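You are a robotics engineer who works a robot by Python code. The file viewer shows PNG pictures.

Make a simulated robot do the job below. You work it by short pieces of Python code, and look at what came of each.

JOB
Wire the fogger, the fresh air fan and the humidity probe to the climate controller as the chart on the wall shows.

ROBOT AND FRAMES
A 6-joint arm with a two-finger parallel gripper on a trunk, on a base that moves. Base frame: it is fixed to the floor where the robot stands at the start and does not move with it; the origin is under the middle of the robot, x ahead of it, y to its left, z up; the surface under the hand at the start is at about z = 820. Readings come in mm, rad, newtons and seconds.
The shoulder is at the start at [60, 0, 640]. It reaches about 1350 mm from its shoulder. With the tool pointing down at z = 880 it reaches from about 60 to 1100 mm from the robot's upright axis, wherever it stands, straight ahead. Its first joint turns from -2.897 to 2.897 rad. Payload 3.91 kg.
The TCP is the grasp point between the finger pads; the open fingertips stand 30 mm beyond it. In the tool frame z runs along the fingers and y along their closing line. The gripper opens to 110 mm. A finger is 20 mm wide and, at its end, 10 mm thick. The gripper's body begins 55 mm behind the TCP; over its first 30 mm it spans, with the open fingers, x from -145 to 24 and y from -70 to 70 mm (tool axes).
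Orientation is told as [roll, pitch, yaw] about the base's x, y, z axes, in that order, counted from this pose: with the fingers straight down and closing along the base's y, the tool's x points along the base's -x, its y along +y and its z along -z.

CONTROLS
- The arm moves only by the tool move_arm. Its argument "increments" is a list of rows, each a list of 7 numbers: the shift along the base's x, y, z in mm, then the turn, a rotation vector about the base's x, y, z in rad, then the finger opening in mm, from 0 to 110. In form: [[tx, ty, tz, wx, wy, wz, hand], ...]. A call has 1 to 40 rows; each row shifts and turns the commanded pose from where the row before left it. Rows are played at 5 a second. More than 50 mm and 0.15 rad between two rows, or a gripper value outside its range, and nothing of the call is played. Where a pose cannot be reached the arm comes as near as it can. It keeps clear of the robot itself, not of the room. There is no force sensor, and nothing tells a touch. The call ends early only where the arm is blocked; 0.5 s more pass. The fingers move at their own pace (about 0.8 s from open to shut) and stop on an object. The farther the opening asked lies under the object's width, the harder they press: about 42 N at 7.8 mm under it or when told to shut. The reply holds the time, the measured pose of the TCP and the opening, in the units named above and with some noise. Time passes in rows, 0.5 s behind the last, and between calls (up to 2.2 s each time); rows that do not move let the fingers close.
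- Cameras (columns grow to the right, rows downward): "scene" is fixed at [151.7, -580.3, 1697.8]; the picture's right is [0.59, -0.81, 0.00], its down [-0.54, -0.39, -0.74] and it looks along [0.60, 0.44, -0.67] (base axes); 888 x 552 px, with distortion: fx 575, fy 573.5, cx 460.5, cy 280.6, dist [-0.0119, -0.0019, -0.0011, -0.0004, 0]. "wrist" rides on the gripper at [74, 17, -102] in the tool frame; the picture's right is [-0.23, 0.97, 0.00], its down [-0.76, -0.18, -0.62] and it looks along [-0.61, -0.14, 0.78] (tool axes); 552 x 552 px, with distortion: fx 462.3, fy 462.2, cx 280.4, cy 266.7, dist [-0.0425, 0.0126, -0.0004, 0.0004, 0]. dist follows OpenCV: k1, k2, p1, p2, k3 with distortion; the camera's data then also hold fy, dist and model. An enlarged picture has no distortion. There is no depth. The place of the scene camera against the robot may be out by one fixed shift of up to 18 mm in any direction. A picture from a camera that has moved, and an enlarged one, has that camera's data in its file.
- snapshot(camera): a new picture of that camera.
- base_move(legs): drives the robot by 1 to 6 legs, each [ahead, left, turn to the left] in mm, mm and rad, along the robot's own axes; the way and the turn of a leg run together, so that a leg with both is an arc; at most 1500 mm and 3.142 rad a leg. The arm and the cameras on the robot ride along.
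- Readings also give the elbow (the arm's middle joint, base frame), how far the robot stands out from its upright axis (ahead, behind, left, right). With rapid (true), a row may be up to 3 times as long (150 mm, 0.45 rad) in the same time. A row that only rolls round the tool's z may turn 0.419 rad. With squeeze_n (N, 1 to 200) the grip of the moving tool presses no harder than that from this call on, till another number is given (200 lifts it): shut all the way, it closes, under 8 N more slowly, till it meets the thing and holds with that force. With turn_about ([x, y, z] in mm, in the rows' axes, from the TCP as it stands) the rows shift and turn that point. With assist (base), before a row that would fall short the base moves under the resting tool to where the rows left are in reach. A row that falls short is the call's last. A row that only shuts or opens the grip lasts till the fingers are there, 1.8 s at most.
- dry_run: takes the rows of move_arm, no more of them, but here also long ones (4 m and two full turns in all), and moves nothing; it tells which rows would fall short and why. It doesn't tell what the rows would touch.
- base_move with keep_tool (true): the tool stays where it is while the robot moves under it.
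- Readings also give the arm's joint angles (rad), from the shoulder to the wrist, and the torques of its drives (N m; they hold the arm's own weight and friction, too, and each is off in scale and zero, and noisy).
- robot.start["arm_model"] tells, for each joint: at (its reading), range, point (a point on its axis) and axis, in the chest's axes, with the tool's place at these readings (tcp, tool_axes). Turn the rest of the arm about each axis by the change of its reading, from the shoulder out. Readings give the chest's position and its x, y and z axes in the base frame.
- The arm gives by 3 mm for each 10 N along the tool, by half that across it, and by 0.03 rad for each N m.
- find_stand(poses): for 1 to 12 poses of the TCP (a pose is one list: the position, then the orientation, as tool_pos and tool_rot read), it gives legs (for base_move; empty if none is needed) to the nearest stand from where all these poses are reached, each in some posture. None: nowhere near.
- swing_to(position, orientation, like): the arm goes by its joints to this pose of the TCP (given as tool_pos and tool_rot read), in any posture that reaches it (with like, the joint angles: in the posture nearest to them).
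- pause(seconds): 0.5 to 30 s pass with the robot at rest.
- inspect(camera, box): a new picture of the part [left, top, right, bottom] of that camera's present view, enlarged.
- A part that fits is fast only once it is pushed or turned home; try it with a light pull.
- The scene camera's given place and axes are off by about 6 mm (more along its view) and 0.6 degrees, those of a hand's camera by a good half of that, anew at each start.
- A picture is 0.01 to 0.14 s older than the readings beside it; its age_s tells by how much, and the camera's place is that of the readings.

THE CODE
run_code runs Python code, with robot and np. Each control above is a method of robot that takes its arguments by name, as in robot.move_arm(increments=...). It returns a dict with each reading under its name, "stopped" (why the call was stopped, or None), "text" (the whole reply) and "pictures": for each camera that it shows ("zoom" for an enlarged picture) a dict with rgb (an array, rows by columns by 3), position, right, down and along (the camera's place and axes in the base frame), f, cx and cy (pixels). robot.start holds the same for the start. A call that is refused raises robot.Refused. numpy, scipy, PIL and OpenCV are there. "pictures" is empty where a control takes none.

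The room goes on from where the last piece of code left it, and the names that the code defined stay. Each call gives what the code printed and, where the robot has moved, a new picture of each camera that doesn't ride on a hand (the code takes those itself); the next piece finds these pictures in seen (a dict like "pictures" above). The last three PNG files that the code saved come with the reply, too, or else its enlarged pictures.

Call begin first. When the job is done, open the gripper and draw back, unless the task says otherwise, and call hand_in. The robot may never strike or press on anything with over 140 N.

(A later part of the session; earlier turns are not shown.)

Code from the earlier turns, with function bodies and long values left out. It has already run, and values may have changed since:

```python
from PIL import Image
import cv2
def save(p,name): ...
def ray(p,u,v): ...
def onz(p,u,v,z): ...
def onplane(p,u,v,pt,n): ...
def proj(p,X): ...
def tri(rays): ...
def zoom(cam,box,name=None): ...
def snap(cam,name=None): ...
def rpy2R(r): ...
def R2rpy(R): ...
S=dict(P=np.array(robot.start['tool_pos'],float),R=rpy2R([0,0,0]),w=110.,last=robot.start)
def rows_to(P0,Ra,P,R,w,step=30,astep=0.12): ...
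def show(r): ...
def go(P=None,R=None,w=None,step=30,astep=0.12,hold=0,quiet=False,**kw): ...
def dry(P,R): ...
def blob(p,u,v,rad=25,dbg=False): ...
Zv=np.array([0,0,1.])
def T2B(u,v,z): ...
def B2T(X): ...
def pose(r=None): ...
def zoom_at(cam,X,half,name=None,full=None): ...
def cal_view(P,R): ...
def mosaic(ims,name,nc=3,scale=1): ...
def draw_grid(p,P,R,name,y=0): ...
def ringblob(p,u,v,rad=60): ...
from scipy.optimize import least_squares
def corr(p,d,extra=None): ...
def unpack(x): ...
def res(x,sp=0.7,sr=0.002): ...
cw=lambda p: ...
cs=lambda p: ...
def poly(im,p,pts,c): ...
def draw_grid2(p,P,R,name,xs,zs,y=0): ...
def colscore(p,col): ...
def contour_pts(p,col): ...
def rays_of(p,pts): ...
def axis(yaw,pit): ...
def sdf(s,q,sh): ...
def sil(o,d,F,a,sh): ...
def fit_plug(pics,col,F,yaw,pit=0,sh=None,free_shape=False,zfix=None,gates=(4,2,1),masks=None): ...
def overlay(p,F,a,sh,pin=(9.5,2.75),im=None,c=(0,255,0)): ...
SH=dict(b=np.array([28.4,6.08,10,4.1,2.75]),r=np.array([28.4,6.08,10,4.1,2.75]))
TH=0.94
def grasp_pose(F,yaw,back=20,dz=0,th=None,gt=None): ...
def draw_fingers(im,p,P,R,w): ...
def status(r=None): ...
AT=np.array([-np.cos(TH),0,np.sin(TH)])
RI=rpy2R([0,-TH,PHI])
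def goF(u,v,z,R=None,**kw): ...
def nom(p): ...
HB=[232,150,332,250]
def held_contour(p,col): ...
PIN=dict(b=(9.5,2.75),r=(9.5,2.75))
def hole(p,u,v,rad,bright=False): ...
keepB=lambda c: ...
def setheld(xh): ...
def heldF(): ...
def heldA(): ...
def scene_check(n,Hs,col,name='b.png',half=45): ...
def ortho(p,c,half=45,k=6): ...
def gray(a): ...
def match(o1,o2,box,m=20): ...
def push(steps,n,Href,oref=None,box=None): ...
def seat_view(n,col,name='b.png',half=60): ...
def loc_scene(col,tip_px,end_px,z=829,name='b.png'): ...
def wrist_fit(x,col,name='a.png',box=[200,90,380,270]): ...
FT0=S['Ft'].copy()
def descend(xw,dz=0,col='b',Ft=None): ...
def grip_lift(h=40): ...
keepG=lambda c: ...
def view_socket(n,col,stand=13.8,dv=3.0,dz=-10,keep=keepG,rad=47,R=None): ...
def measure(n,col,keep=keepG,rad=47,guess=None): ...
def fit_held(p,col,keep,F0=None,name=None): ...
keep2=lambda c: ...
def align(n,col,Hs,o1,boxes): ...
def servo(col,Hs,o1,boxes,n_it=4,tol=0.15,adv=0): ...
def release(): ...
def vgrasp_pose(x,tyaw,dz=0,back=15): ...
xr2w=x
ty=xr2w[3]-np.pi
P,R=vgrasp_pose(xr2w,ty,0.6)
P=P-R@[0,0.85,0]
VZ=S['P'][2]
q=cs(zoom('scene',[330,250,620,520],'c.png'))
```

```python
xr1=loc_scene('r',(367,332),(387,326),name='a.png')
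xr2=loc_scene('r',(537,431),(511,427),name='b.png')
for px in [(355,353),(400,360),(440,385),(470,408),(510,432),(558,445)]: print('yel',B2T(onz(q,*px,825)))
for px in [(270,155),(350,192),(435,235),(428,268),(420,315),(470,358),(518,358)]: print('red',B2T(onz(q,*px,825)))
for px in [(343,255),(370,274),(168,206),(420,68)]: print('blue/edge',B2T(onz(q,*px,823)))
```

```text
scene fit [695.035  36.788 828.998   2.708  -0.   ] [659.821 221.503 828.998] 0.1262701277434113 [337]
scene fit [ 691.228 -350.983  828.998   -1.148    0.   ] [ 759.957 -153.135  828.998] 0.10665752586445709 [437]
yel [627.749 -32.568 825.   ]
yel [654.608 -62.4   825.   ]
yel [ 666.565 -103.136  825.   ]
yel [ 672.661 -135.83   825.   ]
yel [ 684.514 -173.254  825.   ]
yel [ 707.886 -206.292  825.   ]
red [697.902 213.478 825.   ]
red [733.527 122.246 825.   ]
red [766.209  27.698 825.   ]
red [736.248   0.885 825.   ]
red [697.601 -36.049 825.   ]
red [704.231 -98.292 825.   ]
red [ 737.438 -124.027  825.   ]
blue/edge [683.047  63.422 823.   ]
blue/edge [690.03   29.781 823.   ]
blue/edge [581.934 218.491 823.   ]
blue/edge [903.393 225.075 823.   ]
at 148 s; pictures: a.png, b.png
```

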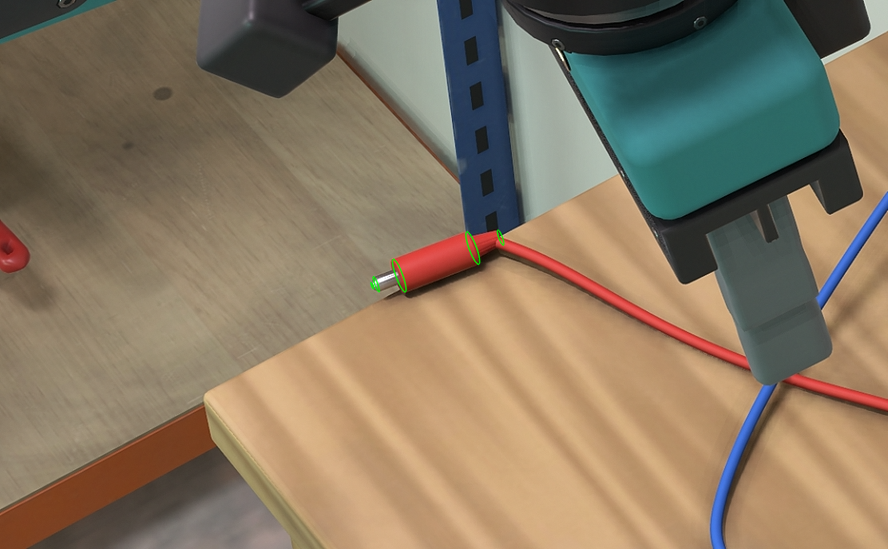

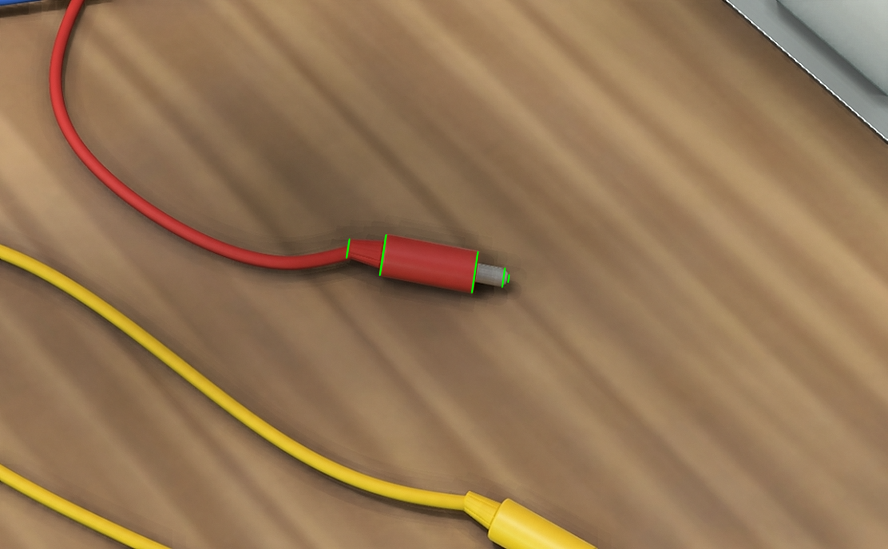

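```python
ty=xr1[3]-np.pi
P,R=vgrasp_pose(xr1,ty,80); go(P,R,w=32)
P,R=vgrasp_pose(xr1,ty,18); go(P+[2,1,0],R,step=15,hold=2); status()
p=nom(zoom('wrist',[170,60,400,290]))
x,m,k=fit_plug([p],'r',xr1[:3],xr1[3],0,SH['r'],zfix=828.5,gates=(6,3,1.5,1)); print(x,x-xr1,m,k)
Image.fromarray(overlay(p,x[:3],axis(x[3],x[4]),SH['r'])).save('c.png'); xr1w=x
```

```text
t 151.5 pos [709.9  30.3 933.5] rot [ 0.001 -0.004 -0.438] w 32.0 stop None err [ 1.255 -0.181  0.6  ]
t 152.9 pos [711.6  30.  871. ] rot [ 0.001 -0.004 -0.438] w 32.0 stop None err [ 0.955 -1.481  0.1  ]
err [ 0.955 -1.481  0.1  ] rot [-0.783 -4.048 -4.058] w 32.0 tq [ -0.74 -28.13  -0.58 -29.42  -0.1   -0.05  -0.02]
[695.644  38.329 828.492   2.717   0.   ] [ 0.608  1.541 -0.507  0.009  0.   ] 0.1720028486510783 [261]
at 153 s; pictures: scene, c.png
```

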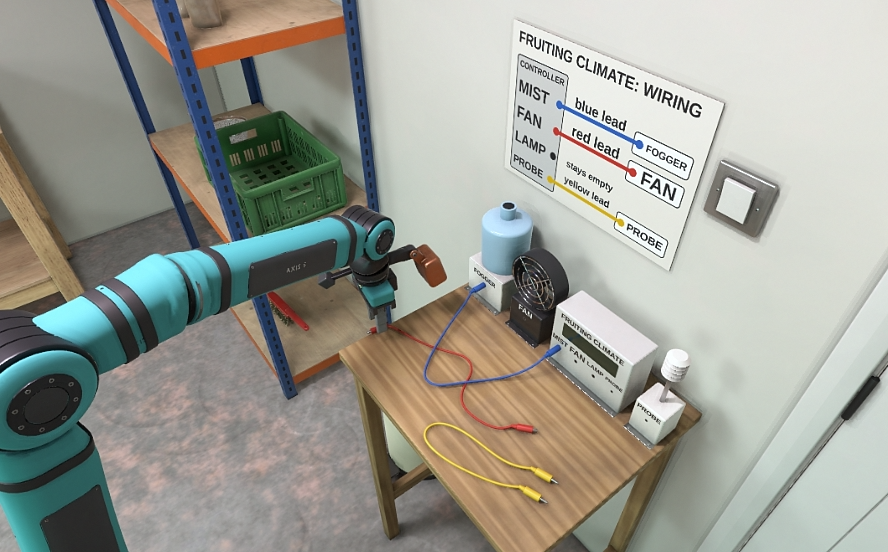

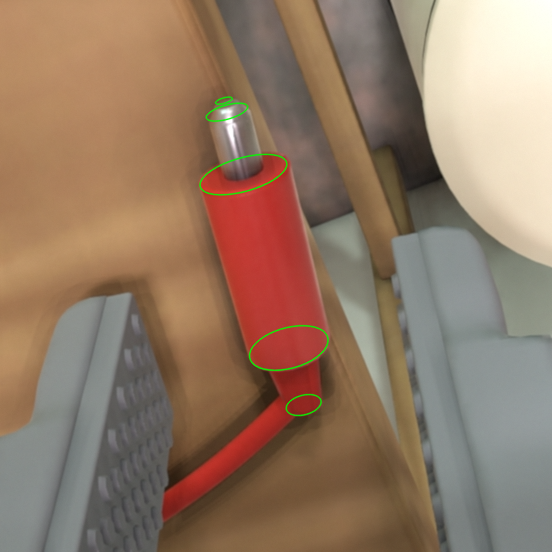

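```python
ty=xr1w[3]-np.pi
P,R=vgrasp_pose(xr1w,ty,0.6); P=P-R@[0,1.6,0]
go([P[0],P[1],S['P'][2]],R,quiet=True); go(P,R,step=6,hold=1,quiet=True)
go(w=18,quiet=True); go(w=0,hold=2,quiet=True); status()
go(S['P']+[0,0,15],step=7,quiet=True)
go(T2B(635,170,VZ+25),rpy2R([0,0,0.1]),step=10,astep=0.08,quiet=True)
go(T2B(610,90,VZ+28),rpy2R([0,0,0.6]),step=10,astep=0.08,hold=1)
a=snap('wrist')['rgb']; b=zoom('scene',[330,250,620,520])['rgb']
go(T2B(610,10,VZ+30),rpy2R([0,0,1.1]),step=10,astep=0.08,hold=1)
snap('wrist','a.png')
c=zoom('scene',[330,250,620,520])['rgb']; mosaic([b,c],'c.png',2,0.8)
```

```text
err [ 1.35   0.113 -0.6  ] rot [0.    0.    1.967] w 10.7 tq [ -0.41 -27.77  -0.46 -29.63   0.     0.    -0.04]
t 161.6 pos [611.9 -76.8 879.7] rot [-0.001  0.001  0.598] w 10.7 stop None err [ 0.07  -0.221 -1.8  ]
t 164.3 pos [ 591.5 -155.4  882.7] rot [ 0.006 -0.001  1.093] w 10.7 stop None err [ 1.086 -1.741 -0.8  ]
at 164 s; pictures: scene, a.png, c.png
```

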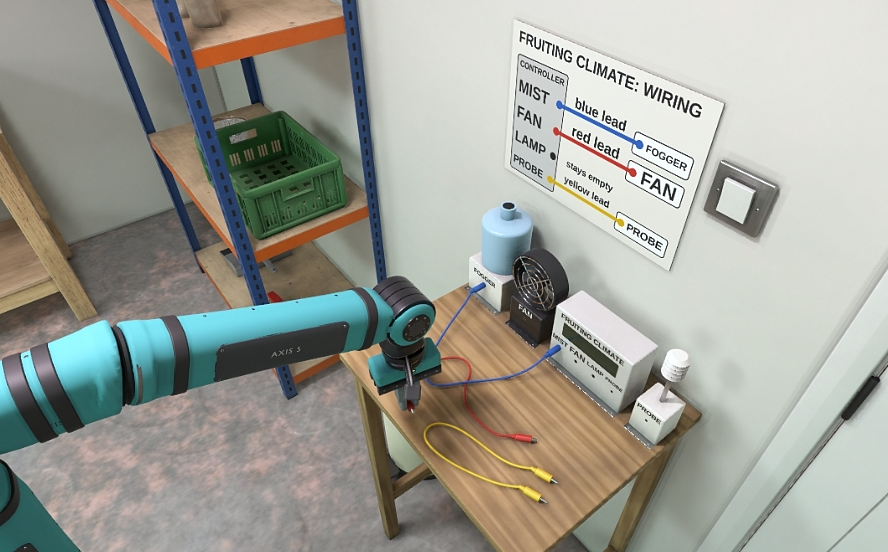

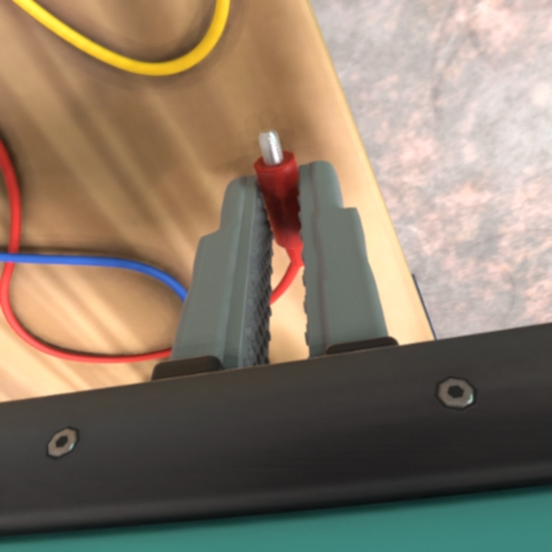

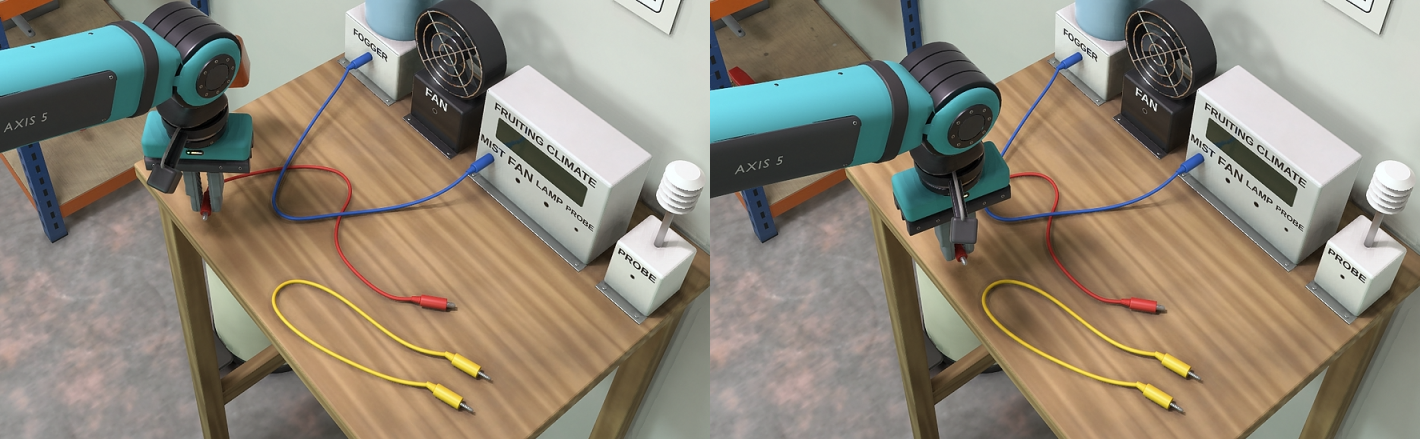

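```python
go(T2B(590,-60,VZ+50),rpy2R([0,0,1.25]),step=10,astep=0.08,quiet=True)
go(T2B(590,-150,VZ+65),rpy2R([0,0,1.45]),step=10,astep=0.08,hold=2)
snap('wrist','a.png')
q=cs(zoom('scene',[330,250,620,520],'c.png'))
```

```text
t 169.6 pos [ 528.  -304.4  918.6] rot [0.005 0.002 1.449] w 10.7 stop None err [-0.313 -1.934  0.1  ]
at 170 s; pictures: scene, a.png, c.png
```

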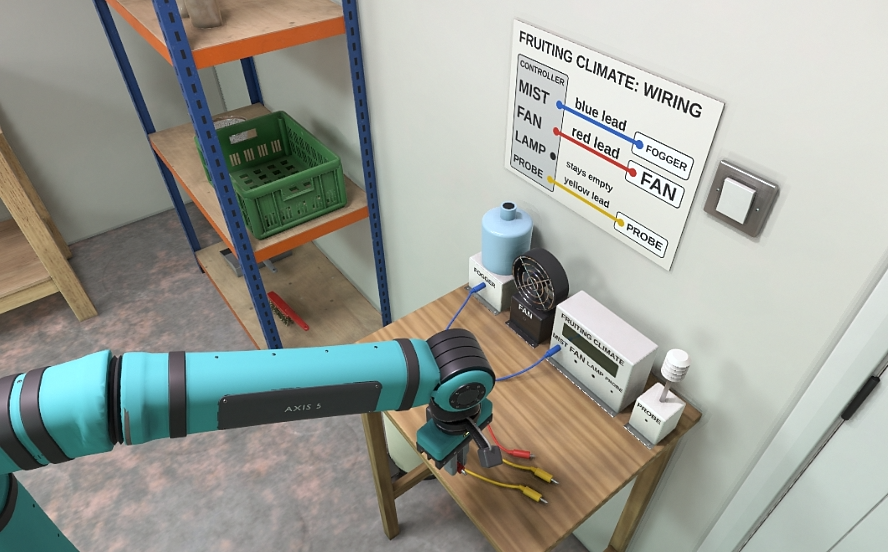

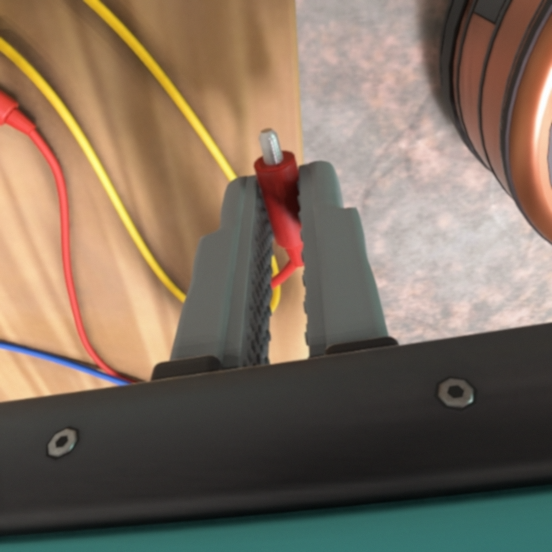

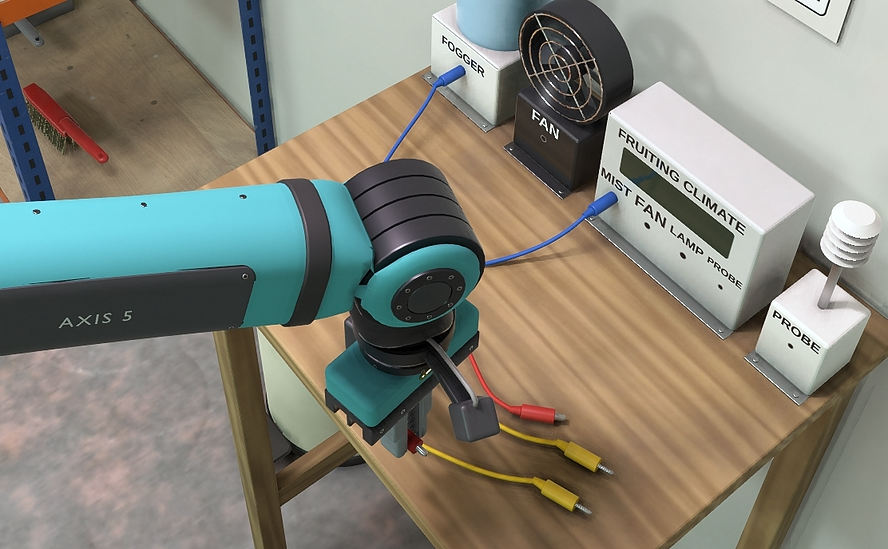

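```python
go(T2B(640,-130,VZ+35),rpy2R([0,0,1.7]),step=10,astep=0.08,quiet=True)
go(T2B(705,-110,VZ+25),rpy2R([0,0,2.0]),step=10,astep=0.08,hold=2)
snap('wrist','a.png')
q=cs(zoom('scene',[330,250,620,520],'c.png'))
```

```text
t 173.5 pos [ 647.7 -296.7  876. ] rot [-0.003 -0.003  2.   ] w 10.7 stop None err [-2.124 -1.99  -2.5  ]
at 174 s; pictures: scene, a.png, c.png
```

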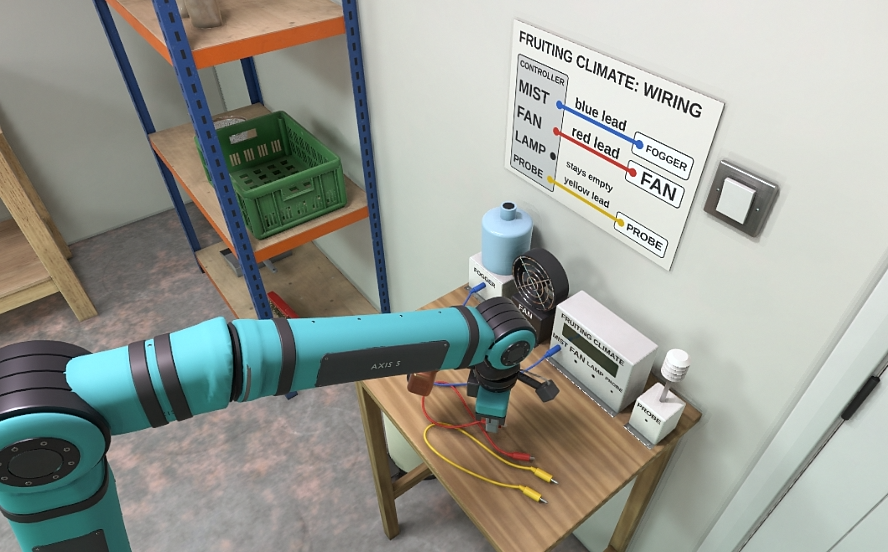

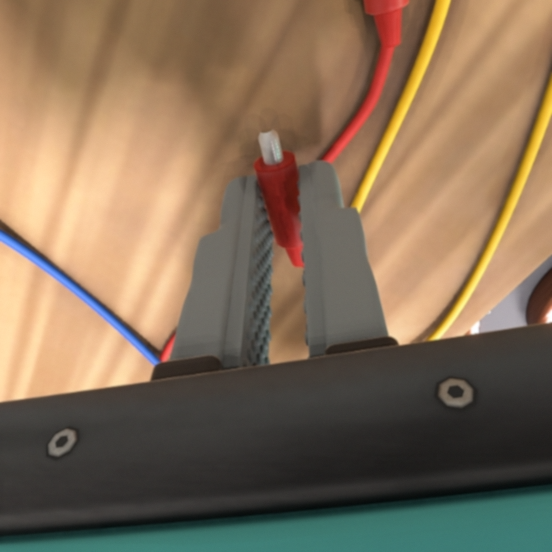

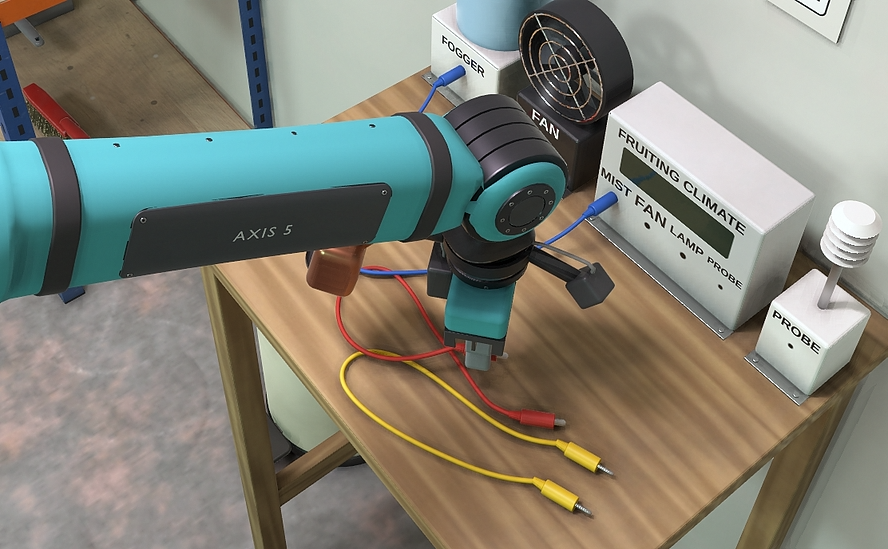

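```python
go(T2B(765,-112,VZ+12),rpy2R([0,0,2.15]),step=8,quiet=True)
go(T2B(765,-112,VZ+0.2),step=4,hold=1); status()
go(w=14,hold=1,quiet=True); go(w=32,hold=2,quiet=True)
go(S['P']+[0,0,70],step=15,quiet=True)
go([600,-200,1080],rpy2R([0,-0.2,-0.5]),astep=0.14)
q=cs(zoom('scene',[330,250,620,520],'c.png'))
snap('wrist','a.png')
```

```text
t 176.8 pos [ 706.  -314.8  853.2] rot [ 0.001 -0.001  2.15 ] w 10.7 stop None err [-1.098 -2.101 -0.5  ]
err [-1.098 -2.101 -0.5  ] rot [0.29  1.384 0.001] w 10.7 tq [ -0.26 -33.02  -0.59 -29.02   0.17   0.19  -0.08]
t 184.2 pos [ 601.8 -201.6 1079.7] rot [-0.001 -0.199 -0.503] w 31.9 stop None err [ 1.8 -1.6 -0.3]
at 184 s; pictures: scene, c.png, a.png
```

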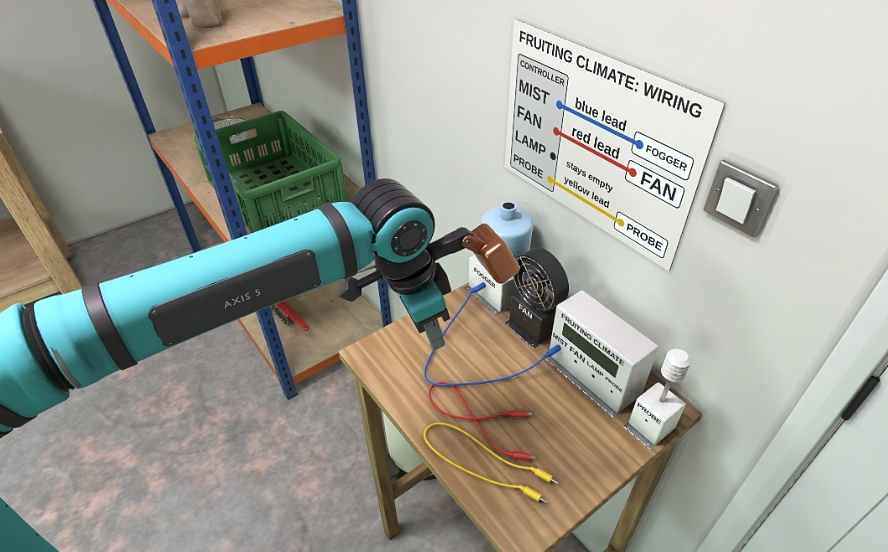

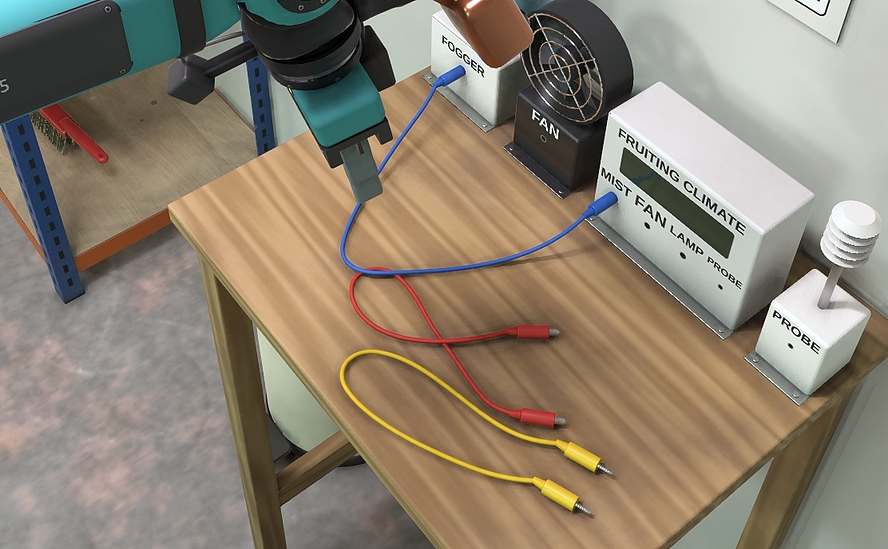

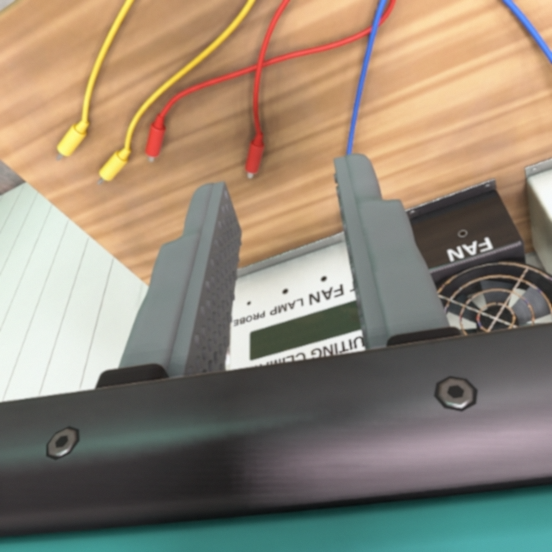

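```python
def approach(col,x,w=30):
    x=x.copy(); x[:3]+=[2,0.5,0]
    P,R=grasp_pose(x[:3],x[3],dz=80); print(dry(P,R)); go(P,R,w=w,quiet=True)
    P,R=grasp_pose(x[:3],x[3],dz=12); go(P,R,step=15,hold=2,quiet=True); status()
    return wrist_fit(x,col,name='c.png')
x=loc_scene('r',(533,413),(508,414),name=None)
xw=approach('r',x)
descend(xw,1.5)
xw2=wrist_fit(xw,'r',box=[200,110,380,290])
print(S['R'].T@(xw2[:3]-S['P']),FT0, 'need',xw2[:3]-S['R']@FT0-S['P'])
q=cs(zoom_at('scene',S['P']+[0,0,-10],46,'b.png'))
```

```text
scene fit [ 713.566 -325.596  828.997   -0.954    0.   ] [ 774.684 -122.695  828.997] 0.13234697140292484 [432]
every row is in reach
err [ 1.458 -3.312 -1.557] rot [0.938 2.125 7.013] w 30.1 tq [  0.03 -22.73  -0.48 -28.59  -0.59   0.13  -0.01]
wrist fit [ 714.869 -325.541  822.268   -0.988   -0.186] delta [-0.697 -0.445 -6.729 -0.035 -0.187] 0.19442323306487097 368
err [ 0.018 -2.41   3.38 ] rot [-7.513 -4.956  1.318] w 30.1 tq [ -2.43 -13.57  -0.61 -13.29   0.99  -0.31  -0.04]
cmd corner [ 704.064 -310.697  816.051]
wrist fit [ 713.16  -326.12   820.492   -1.085   -0.098] delta [-1.709 -0.58  -1.776 -0.097  0.089] 0.07105659907930595 348
[-4.134 -0.889 41.823] [-7.049  0.857 40.259] need [-1.709 -0.58  -3.276]
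at 190 s; pictures: scene, c.png, a.png, b.png
```

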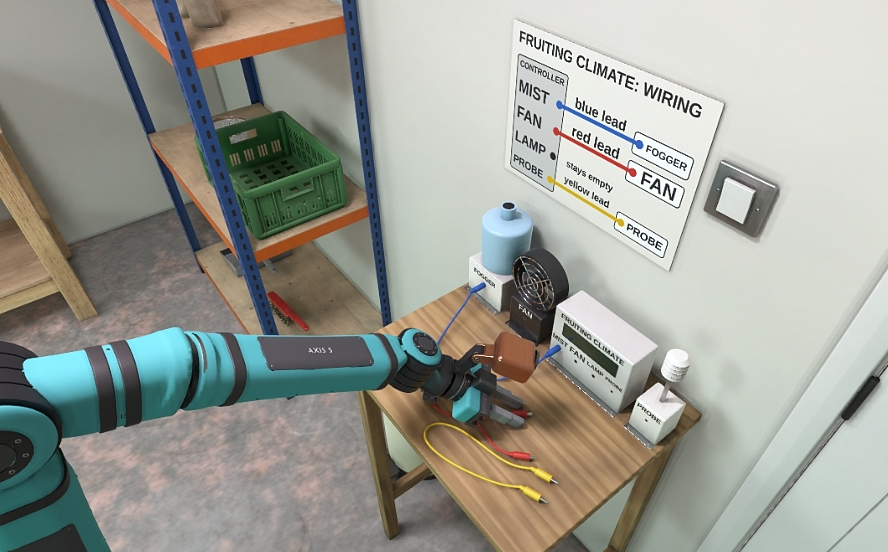

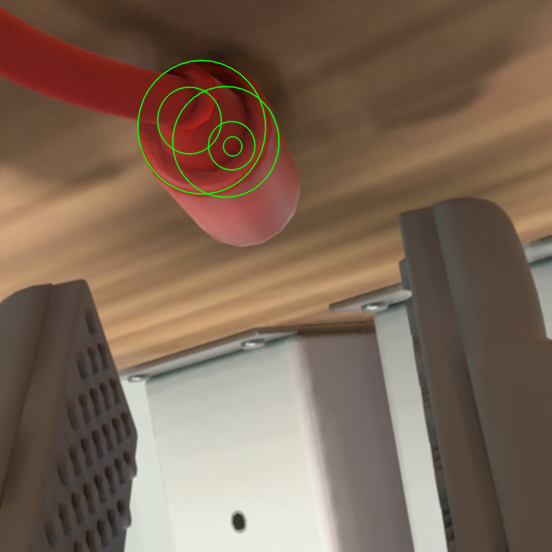

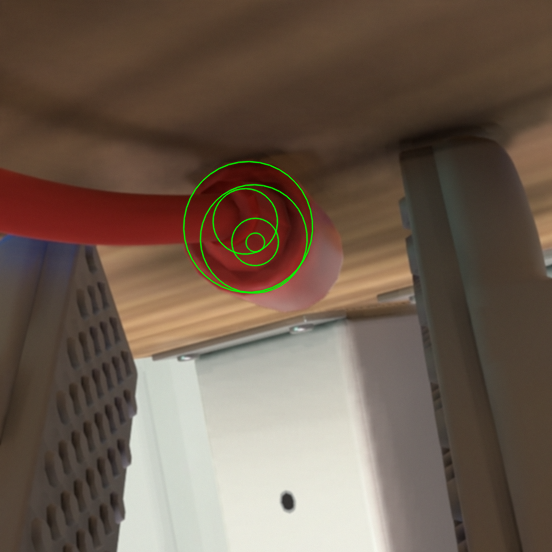

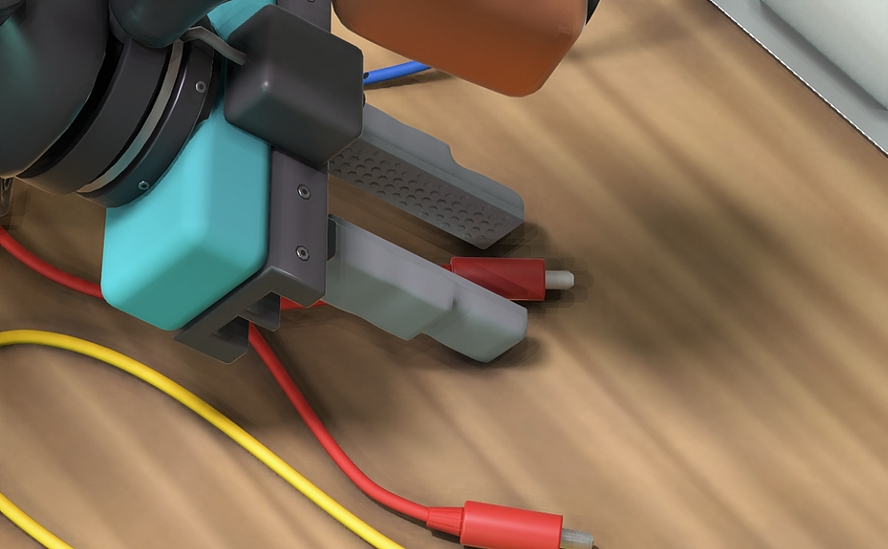

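```python
go(S['P']+[0,0,12],step=4,hold=1,quiet=True); status()
def colscore(p,col):
    a=np.asarray(p['rgb']).astype(float); r,g,b=a[...,0],a[...,1],a[...,2]; s=r+g+b+20
    if col=='b': return (b-r)/s-0.08
    if col=='r': return ((r-g)-1.2*np.abs(g-b))/s-0.06
    if col=='y': return ((g-b)-1.0*np.abs(r-g))/s-0.10
def wrist_fit(x,col,name='a.png',box=[200,90,380,270]):
    p=nom(zoom('wrist',box)); sh=SH[col]; c=contour_pts(p,col); c=c[::max(1,len(c)//600)]
    a0=axis(x[3],0); e=np.array([-a0[1],a0[0],0]); o,d=rays_of(p,c); z=np.zeros(3)
    mk=lambda z:(x[:3]+z[0]*e+z[1]*Zv,axis(x[3]+z[2],0))
    for gate in (4,2,1,0.5):
        D,s=sil(o,d,*mk(z),sh); k=(np.abs(D)<gate)&(s>-sh[0]-1); dd=d[k]
        f=lambda z:np.concatenate([sil(o,dd,*mk(z),sh)[0],[z[2]*8]*40])
        so=least_squares(f,z,loss='soft_l1',f_scale=0.15,x_scale=[1,1,.03],max_nfev=30); z=so.x
    xx=np.array([*mk(z)[0],x[3]+z[2],0])
    print('wrist fit',xx,'delta',z,np.median(np.abs(so.fun)),k.sum())
    im=overlay(p,xx[:3],axis(xx[3],0),sh,pin=PIN[col])
    for q_ in c[k]: im[int(q_[1]),int(q_[0])]=(255,255,255)
    if name: Image.fromarray(im).save(name)
    return xx
def descend(xw,dz=0,col='b',Ft=None):
    Ft=FT0 if Ft is None else Ft
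    R=rpy2R([0,-TH,xw[3]]); P=xw[:3]-R@Ft+[0,0,dz]
    cz=(P+R@[10,0,30])[2]; assert 819.5<cz<826,cz
    go([P[0],P[1],S['P'][2]],R,quiet=True); go(P,R,step=4,hold=2,quiet=True); status()
    print('cmd corner',S['P']+S['R']@[10,0,30])
x0_=x.copy(); x0_[:3]+=[2,0.5,0]
xw=wrist_fit(x0_,'r')
```

```text
err [ 0.218 -2.11  -0.52 ] rot [1.197 3.627 1.091] w 30.1 tq [ -1.06 -22.86  -0.6  -28.94  -0.52   0.31  -0.08]
wrist fit [ 716.326 -324.557  828.159   -0.95     0.   ] delta [ 0.932 -0.838  0.004] 0.1872188491182829 403
at 191 s; pictures: scene, a.png
```

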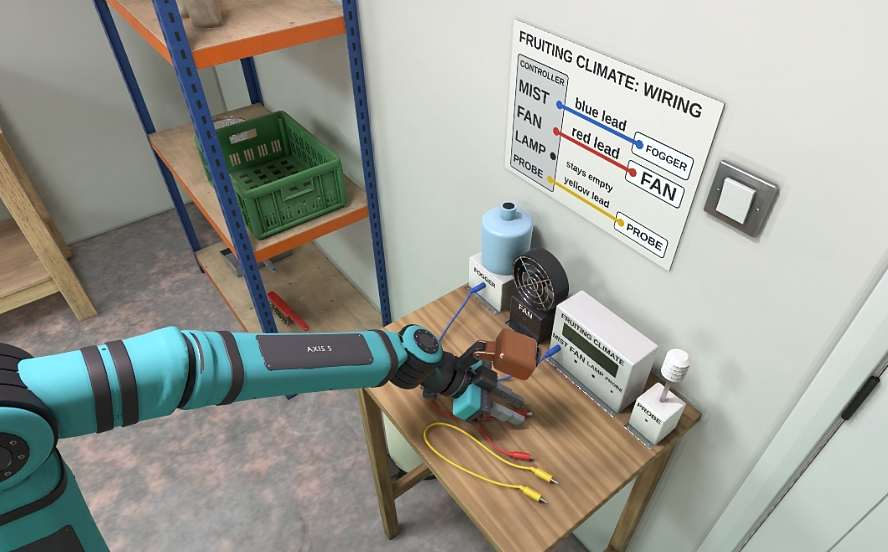

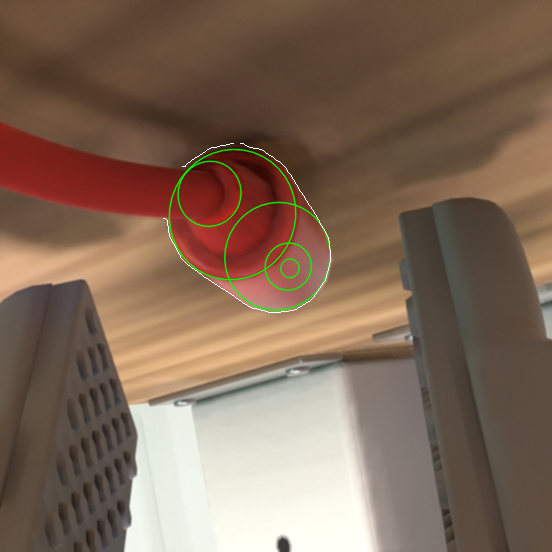

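```python
descend(xw,0.2)
ims=[zoom('wrist',[200,110,380,290])['rgb']]
ims+=grip_lift(55)
goF(800,-60,900,rpy2R([0,-TH,-0.55]),step=12,quiet=True)
goF(845,33,880,RI,step=12,hold=1)
ims.append(zoom('wrist',HB)['rgb']); mosaic(ims,'a.png',4,0.7)
q=cs(zoom('scene',[330,250,620,520],'c.png'))
snap('wrist','b.png')
```

```text
err [ 0.111 -1.865 -0.912] rot [ 1.285  1.643 -3.125] w 30.1 tq [ -0.53 -22.6   -0.51 -26.19  -0.41   0.19  -0.06]
cmd corner [ 704.956 -310.141  820.642]
err [-0.189 -1.765 -0.912] rot [ 3.256  2.324 -2.318] w 10.6 tq [ -1.08 -21.68  -0.45 -27.27  -0.31   0.16  -0.08]
err [-1.389 -0.365 -2.512] rot [ 3.378  3.872 -1.93 ] w 10.6 tq [ -0.9  -22.25  -0.59 -30.37  -0.49   0.1   -0.04]
t 200.5 pos [ 787.3 -187.9  896.2] rot [ 0.003 -0.939 -0.271] w 10.6 stop None err [-0.134 -2.483 -1.852]
at 200 s; pictures: scene, a.png, c.png, b.png
```

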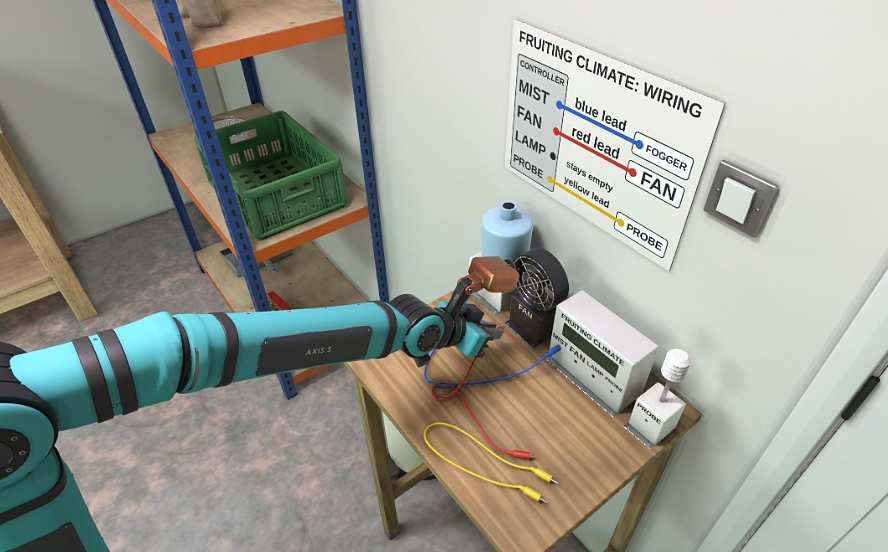

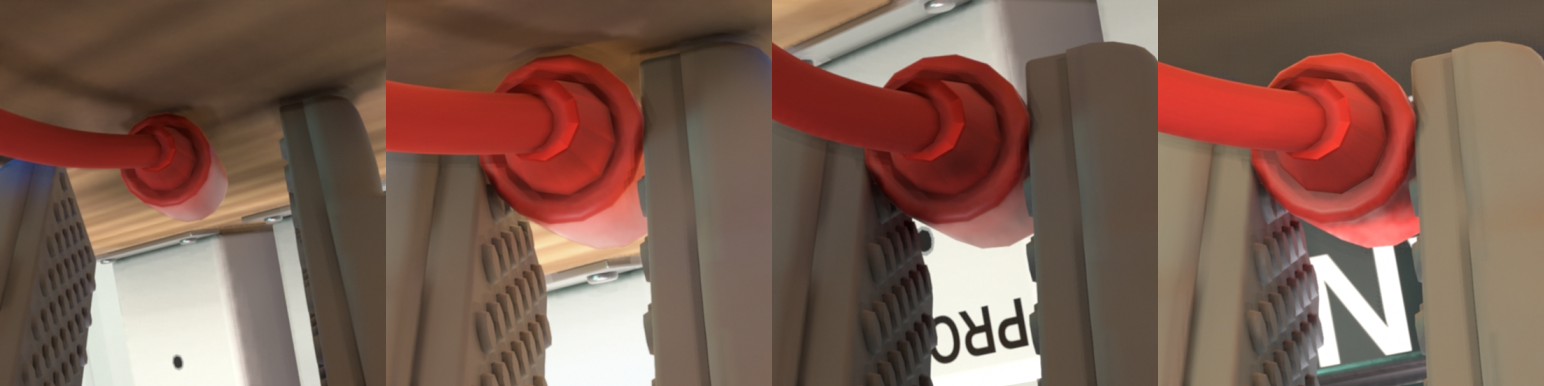

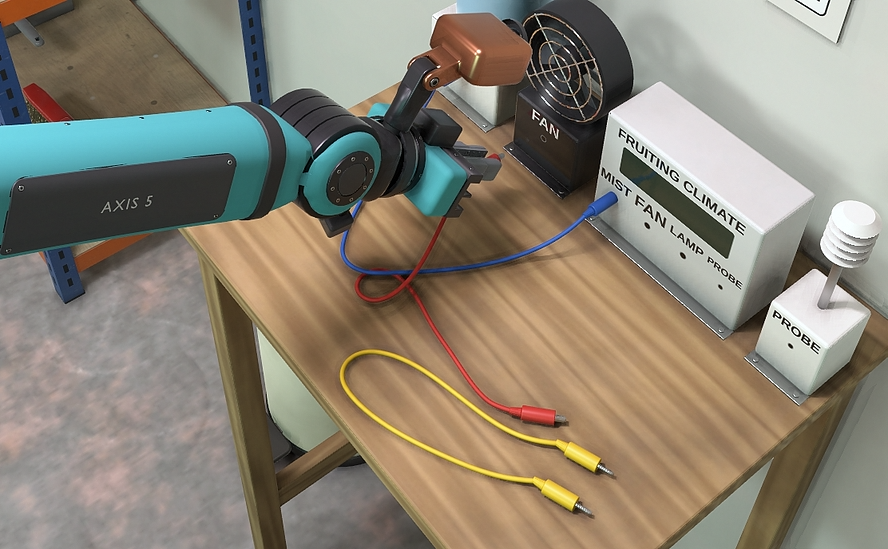

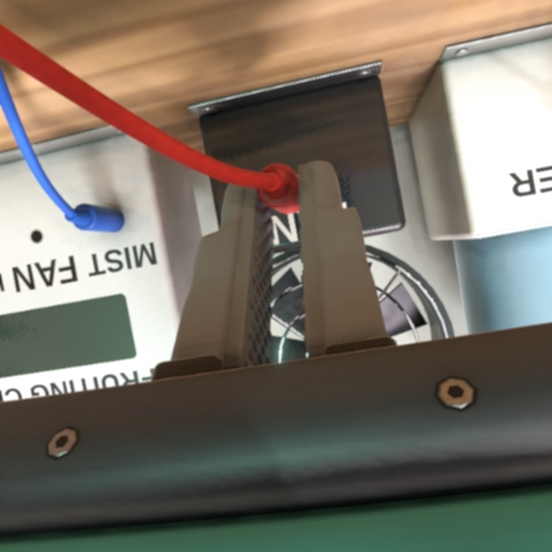

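```python
def held_contour(p,col):
    a=np.asarray(p['rgb']).astype(float); r,g,b=a[...,0],a[...,1],a[...,2]; s=r+g+b+20
    sc={'b':(b-r)/s-0.03,'r':((r-g)-1.2*np.abs(g-b))/s-0.06,'y':((g-b)-np.abs(r-g))/s-0.07}[col]
    m=(cv2.GaussianBlur(sc,(0,0),0.8)>0).astype(np.uint8); m=cv2.morphologyEx(m,cv2.MORPH_OPEN,np.ones((5,5),np.uint8))
    cs_,_=cv2.findContours(m,cv2.RETR_EXTERNAL,cv2.CHAIN_APPROX_NONE)
    return max(cs_,key=cv2.contourArea)[:,0].astype(float)
FT=FT0-1.5*AT
keep3=lambda c:((c[:,1]<150)&(c[:,1]>60)&(c[:,0]>200)&(c[:,0]<355))|((c[:,1]>322)&(c[:,0]>232)&(c[:,0]<368))
Hs,o1=view_socket('fan','r',stand=14.5,dv=4.5,keep=keep3)
scene_check('fan',Hs,'r',half=60)
zoom('scene',[470,230,590,340],'c.png')
```

```text
err [ 0.889 -2.183 -2.182] rot [1.974 0.49  2.422] w 10.6 tq [ -0.2  -28.72  -0.53 -29.84  -0.02  -1.09  -0.03]
fit F [892.401  36.207 856.756] dyaw 0.00022645329727061236 pitch 0.026811935013696657 res 0.03108314998299444 296 Ft [-6.588  0.856 38.737]
hole [906.8    33.557 867.004] dia 6.5871799554638555
tip [901.898  36.209 857.01 ] offset [ 4.902 -2.652  9.993]
at 203 s; pictures: scene, a.png, b.png, c.png
```

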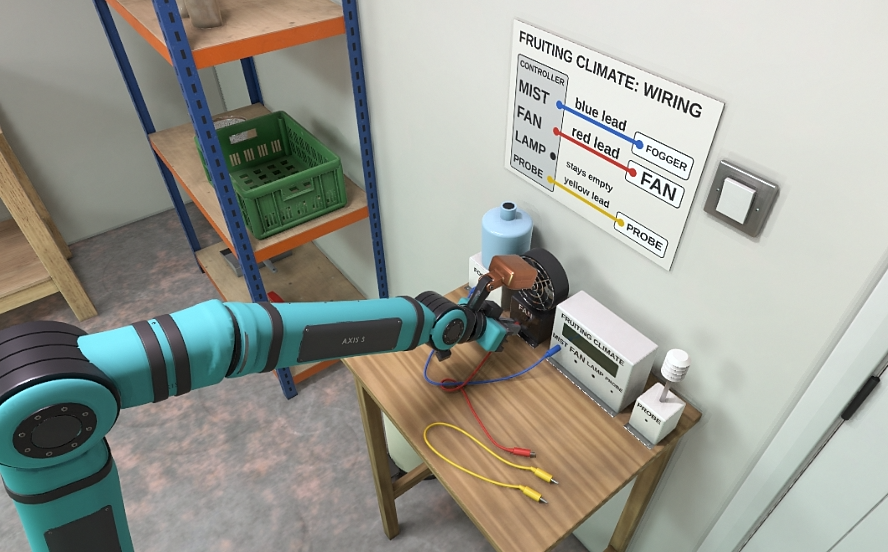

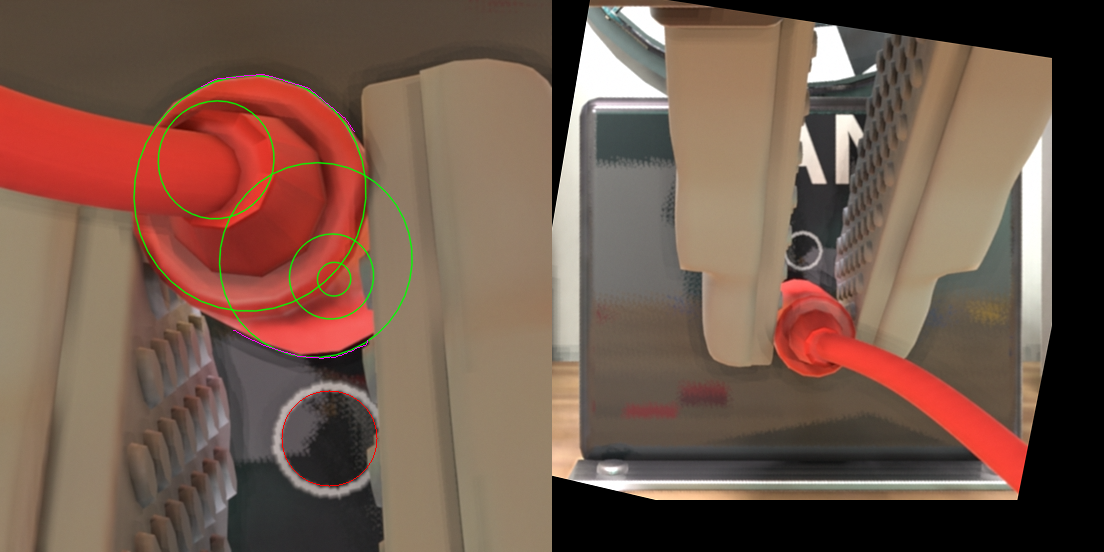

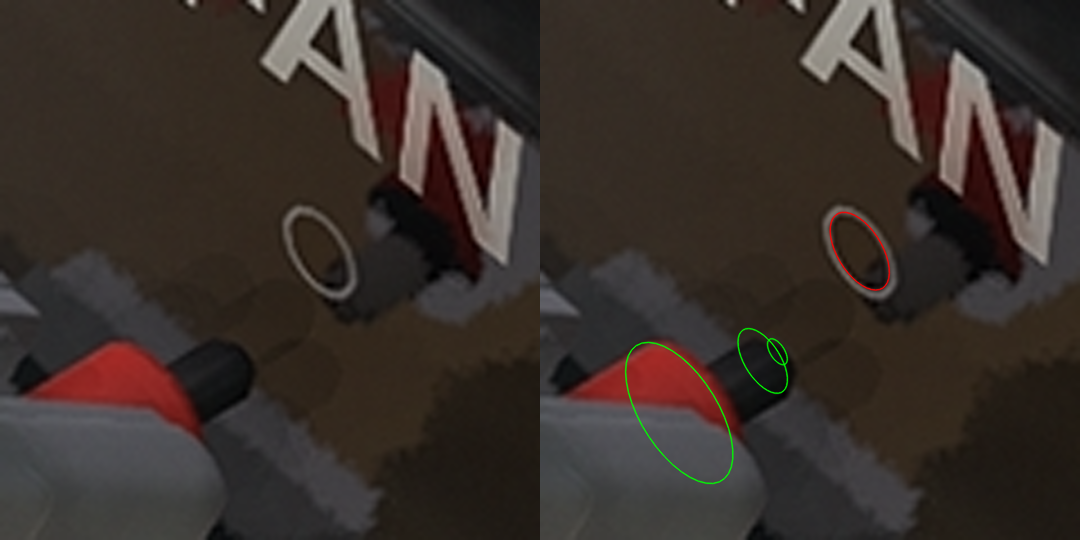

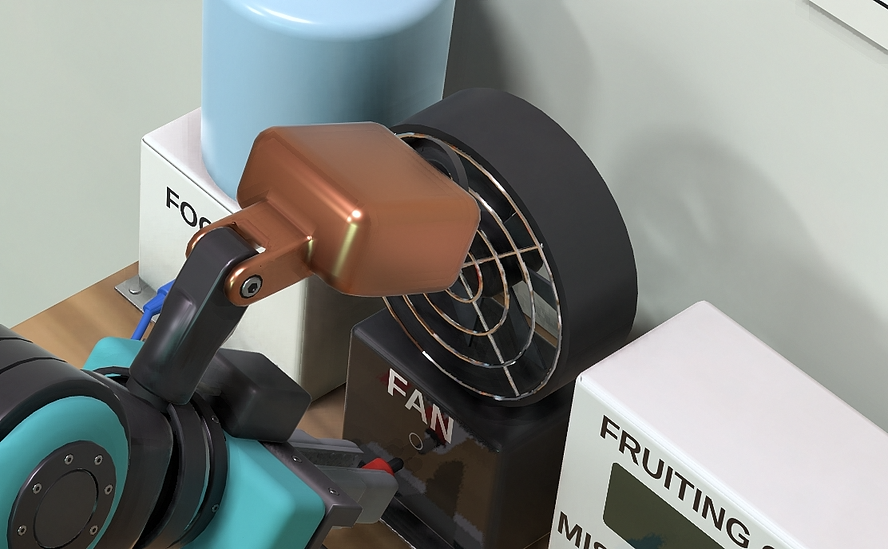

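```python
bx=[(266,108,298,192)]
H2,o2=align('fan','r',Hs,o1,bx)
d=B2T(H2-(heldF()+9.5*heldA()))
go(S['P']+T2B(2.5,0.6*d[1],0.6*d[2]),hold=2,quiet=True)
H2,o2=servo('r',Hs,o1,bx,tol=0.25)
scene_check('fan',H2,'r')
```

```text
[(array([ 0.573, -0.059], dtype=float32), 0.98)]
remaining [ 4.902 -0.573  0.059]
it 0 remaining [2.402 0.031 0.681] [0.98]
it 1 remaining [ 2.402  0.487 -0.766] [0.98]
it 2 remaining [2.402 0.233 0.013] [0.98]
at 206 s; pictures: scene, a.png, b.png
```

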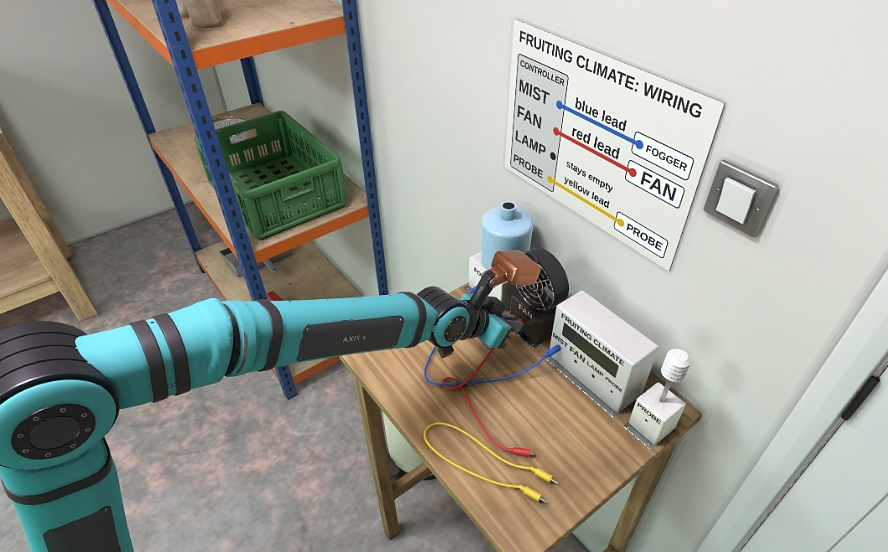

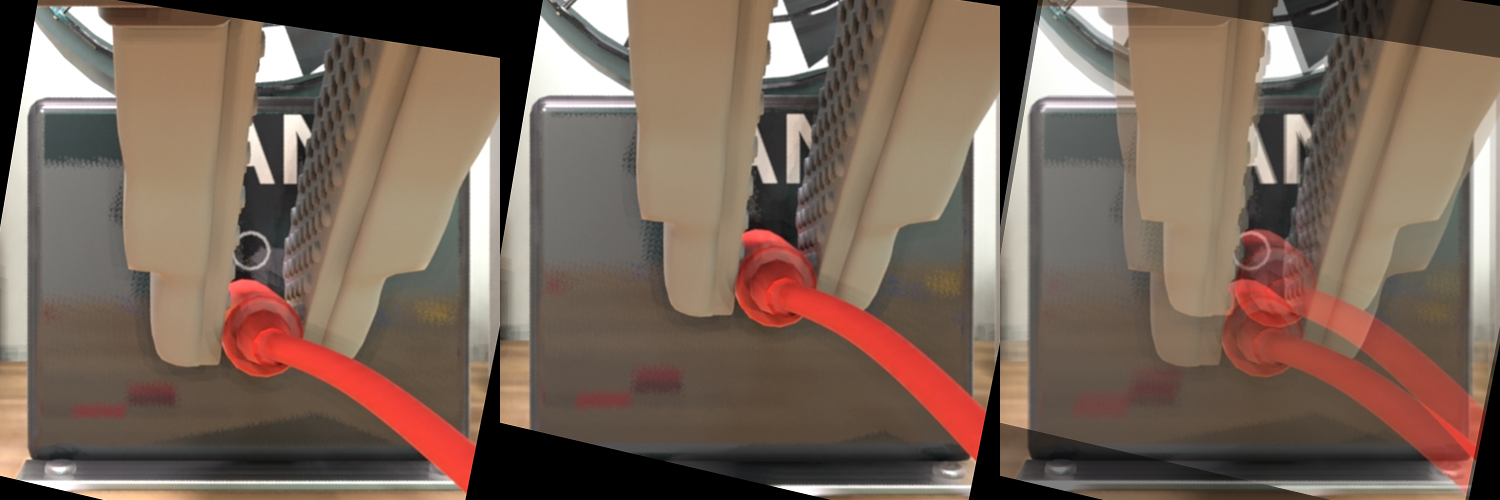

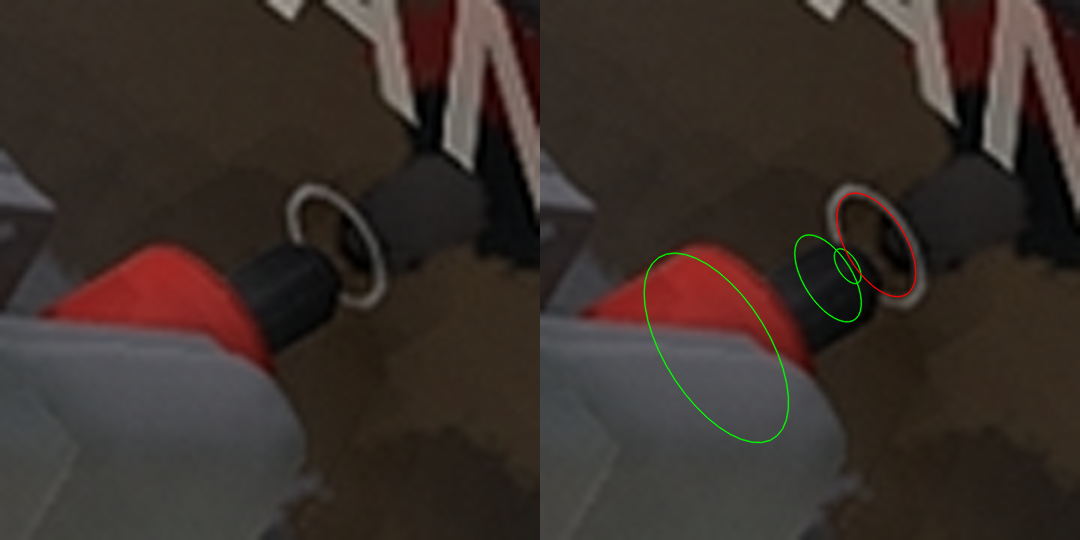

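```python
go(S['P']+T2B(0,0.25,0.05),quiet=True)
push([2.5,2,2,2],'fan',H2)
```

```text
F u -9.4 errT [ 0.954 -2.328 -1.494] rot [1.974 0.49  2.422] w 10.6 tq [ -0.27 -27.25 -29.82  -0.01  -0.98  -0.03]
F u -7.4 errT [ 0.645 -2.066 -0.894] rot [0.836 0.806 1.807] w 10.6 tq [ -1.38 -26.83 -30.24  -0.01  -1.    -0.06]
F u -5.4 errT [ 0.776 -1.889 -0.494] rot [1.371 2.733 1.807] w 10.6 tq [ -0.71 -26.63 -30.93   0.1   -1.32  -0.09]
F u -3.4 errT [-1.315 -3.056 -1.294] rot [ 0.503  4.012 -1.806] w 10.6 tq [ -0.42 -26.05 -32.57   0.06  -1.6   -0.09]
at 211 s; pictures: scene, a.png
```

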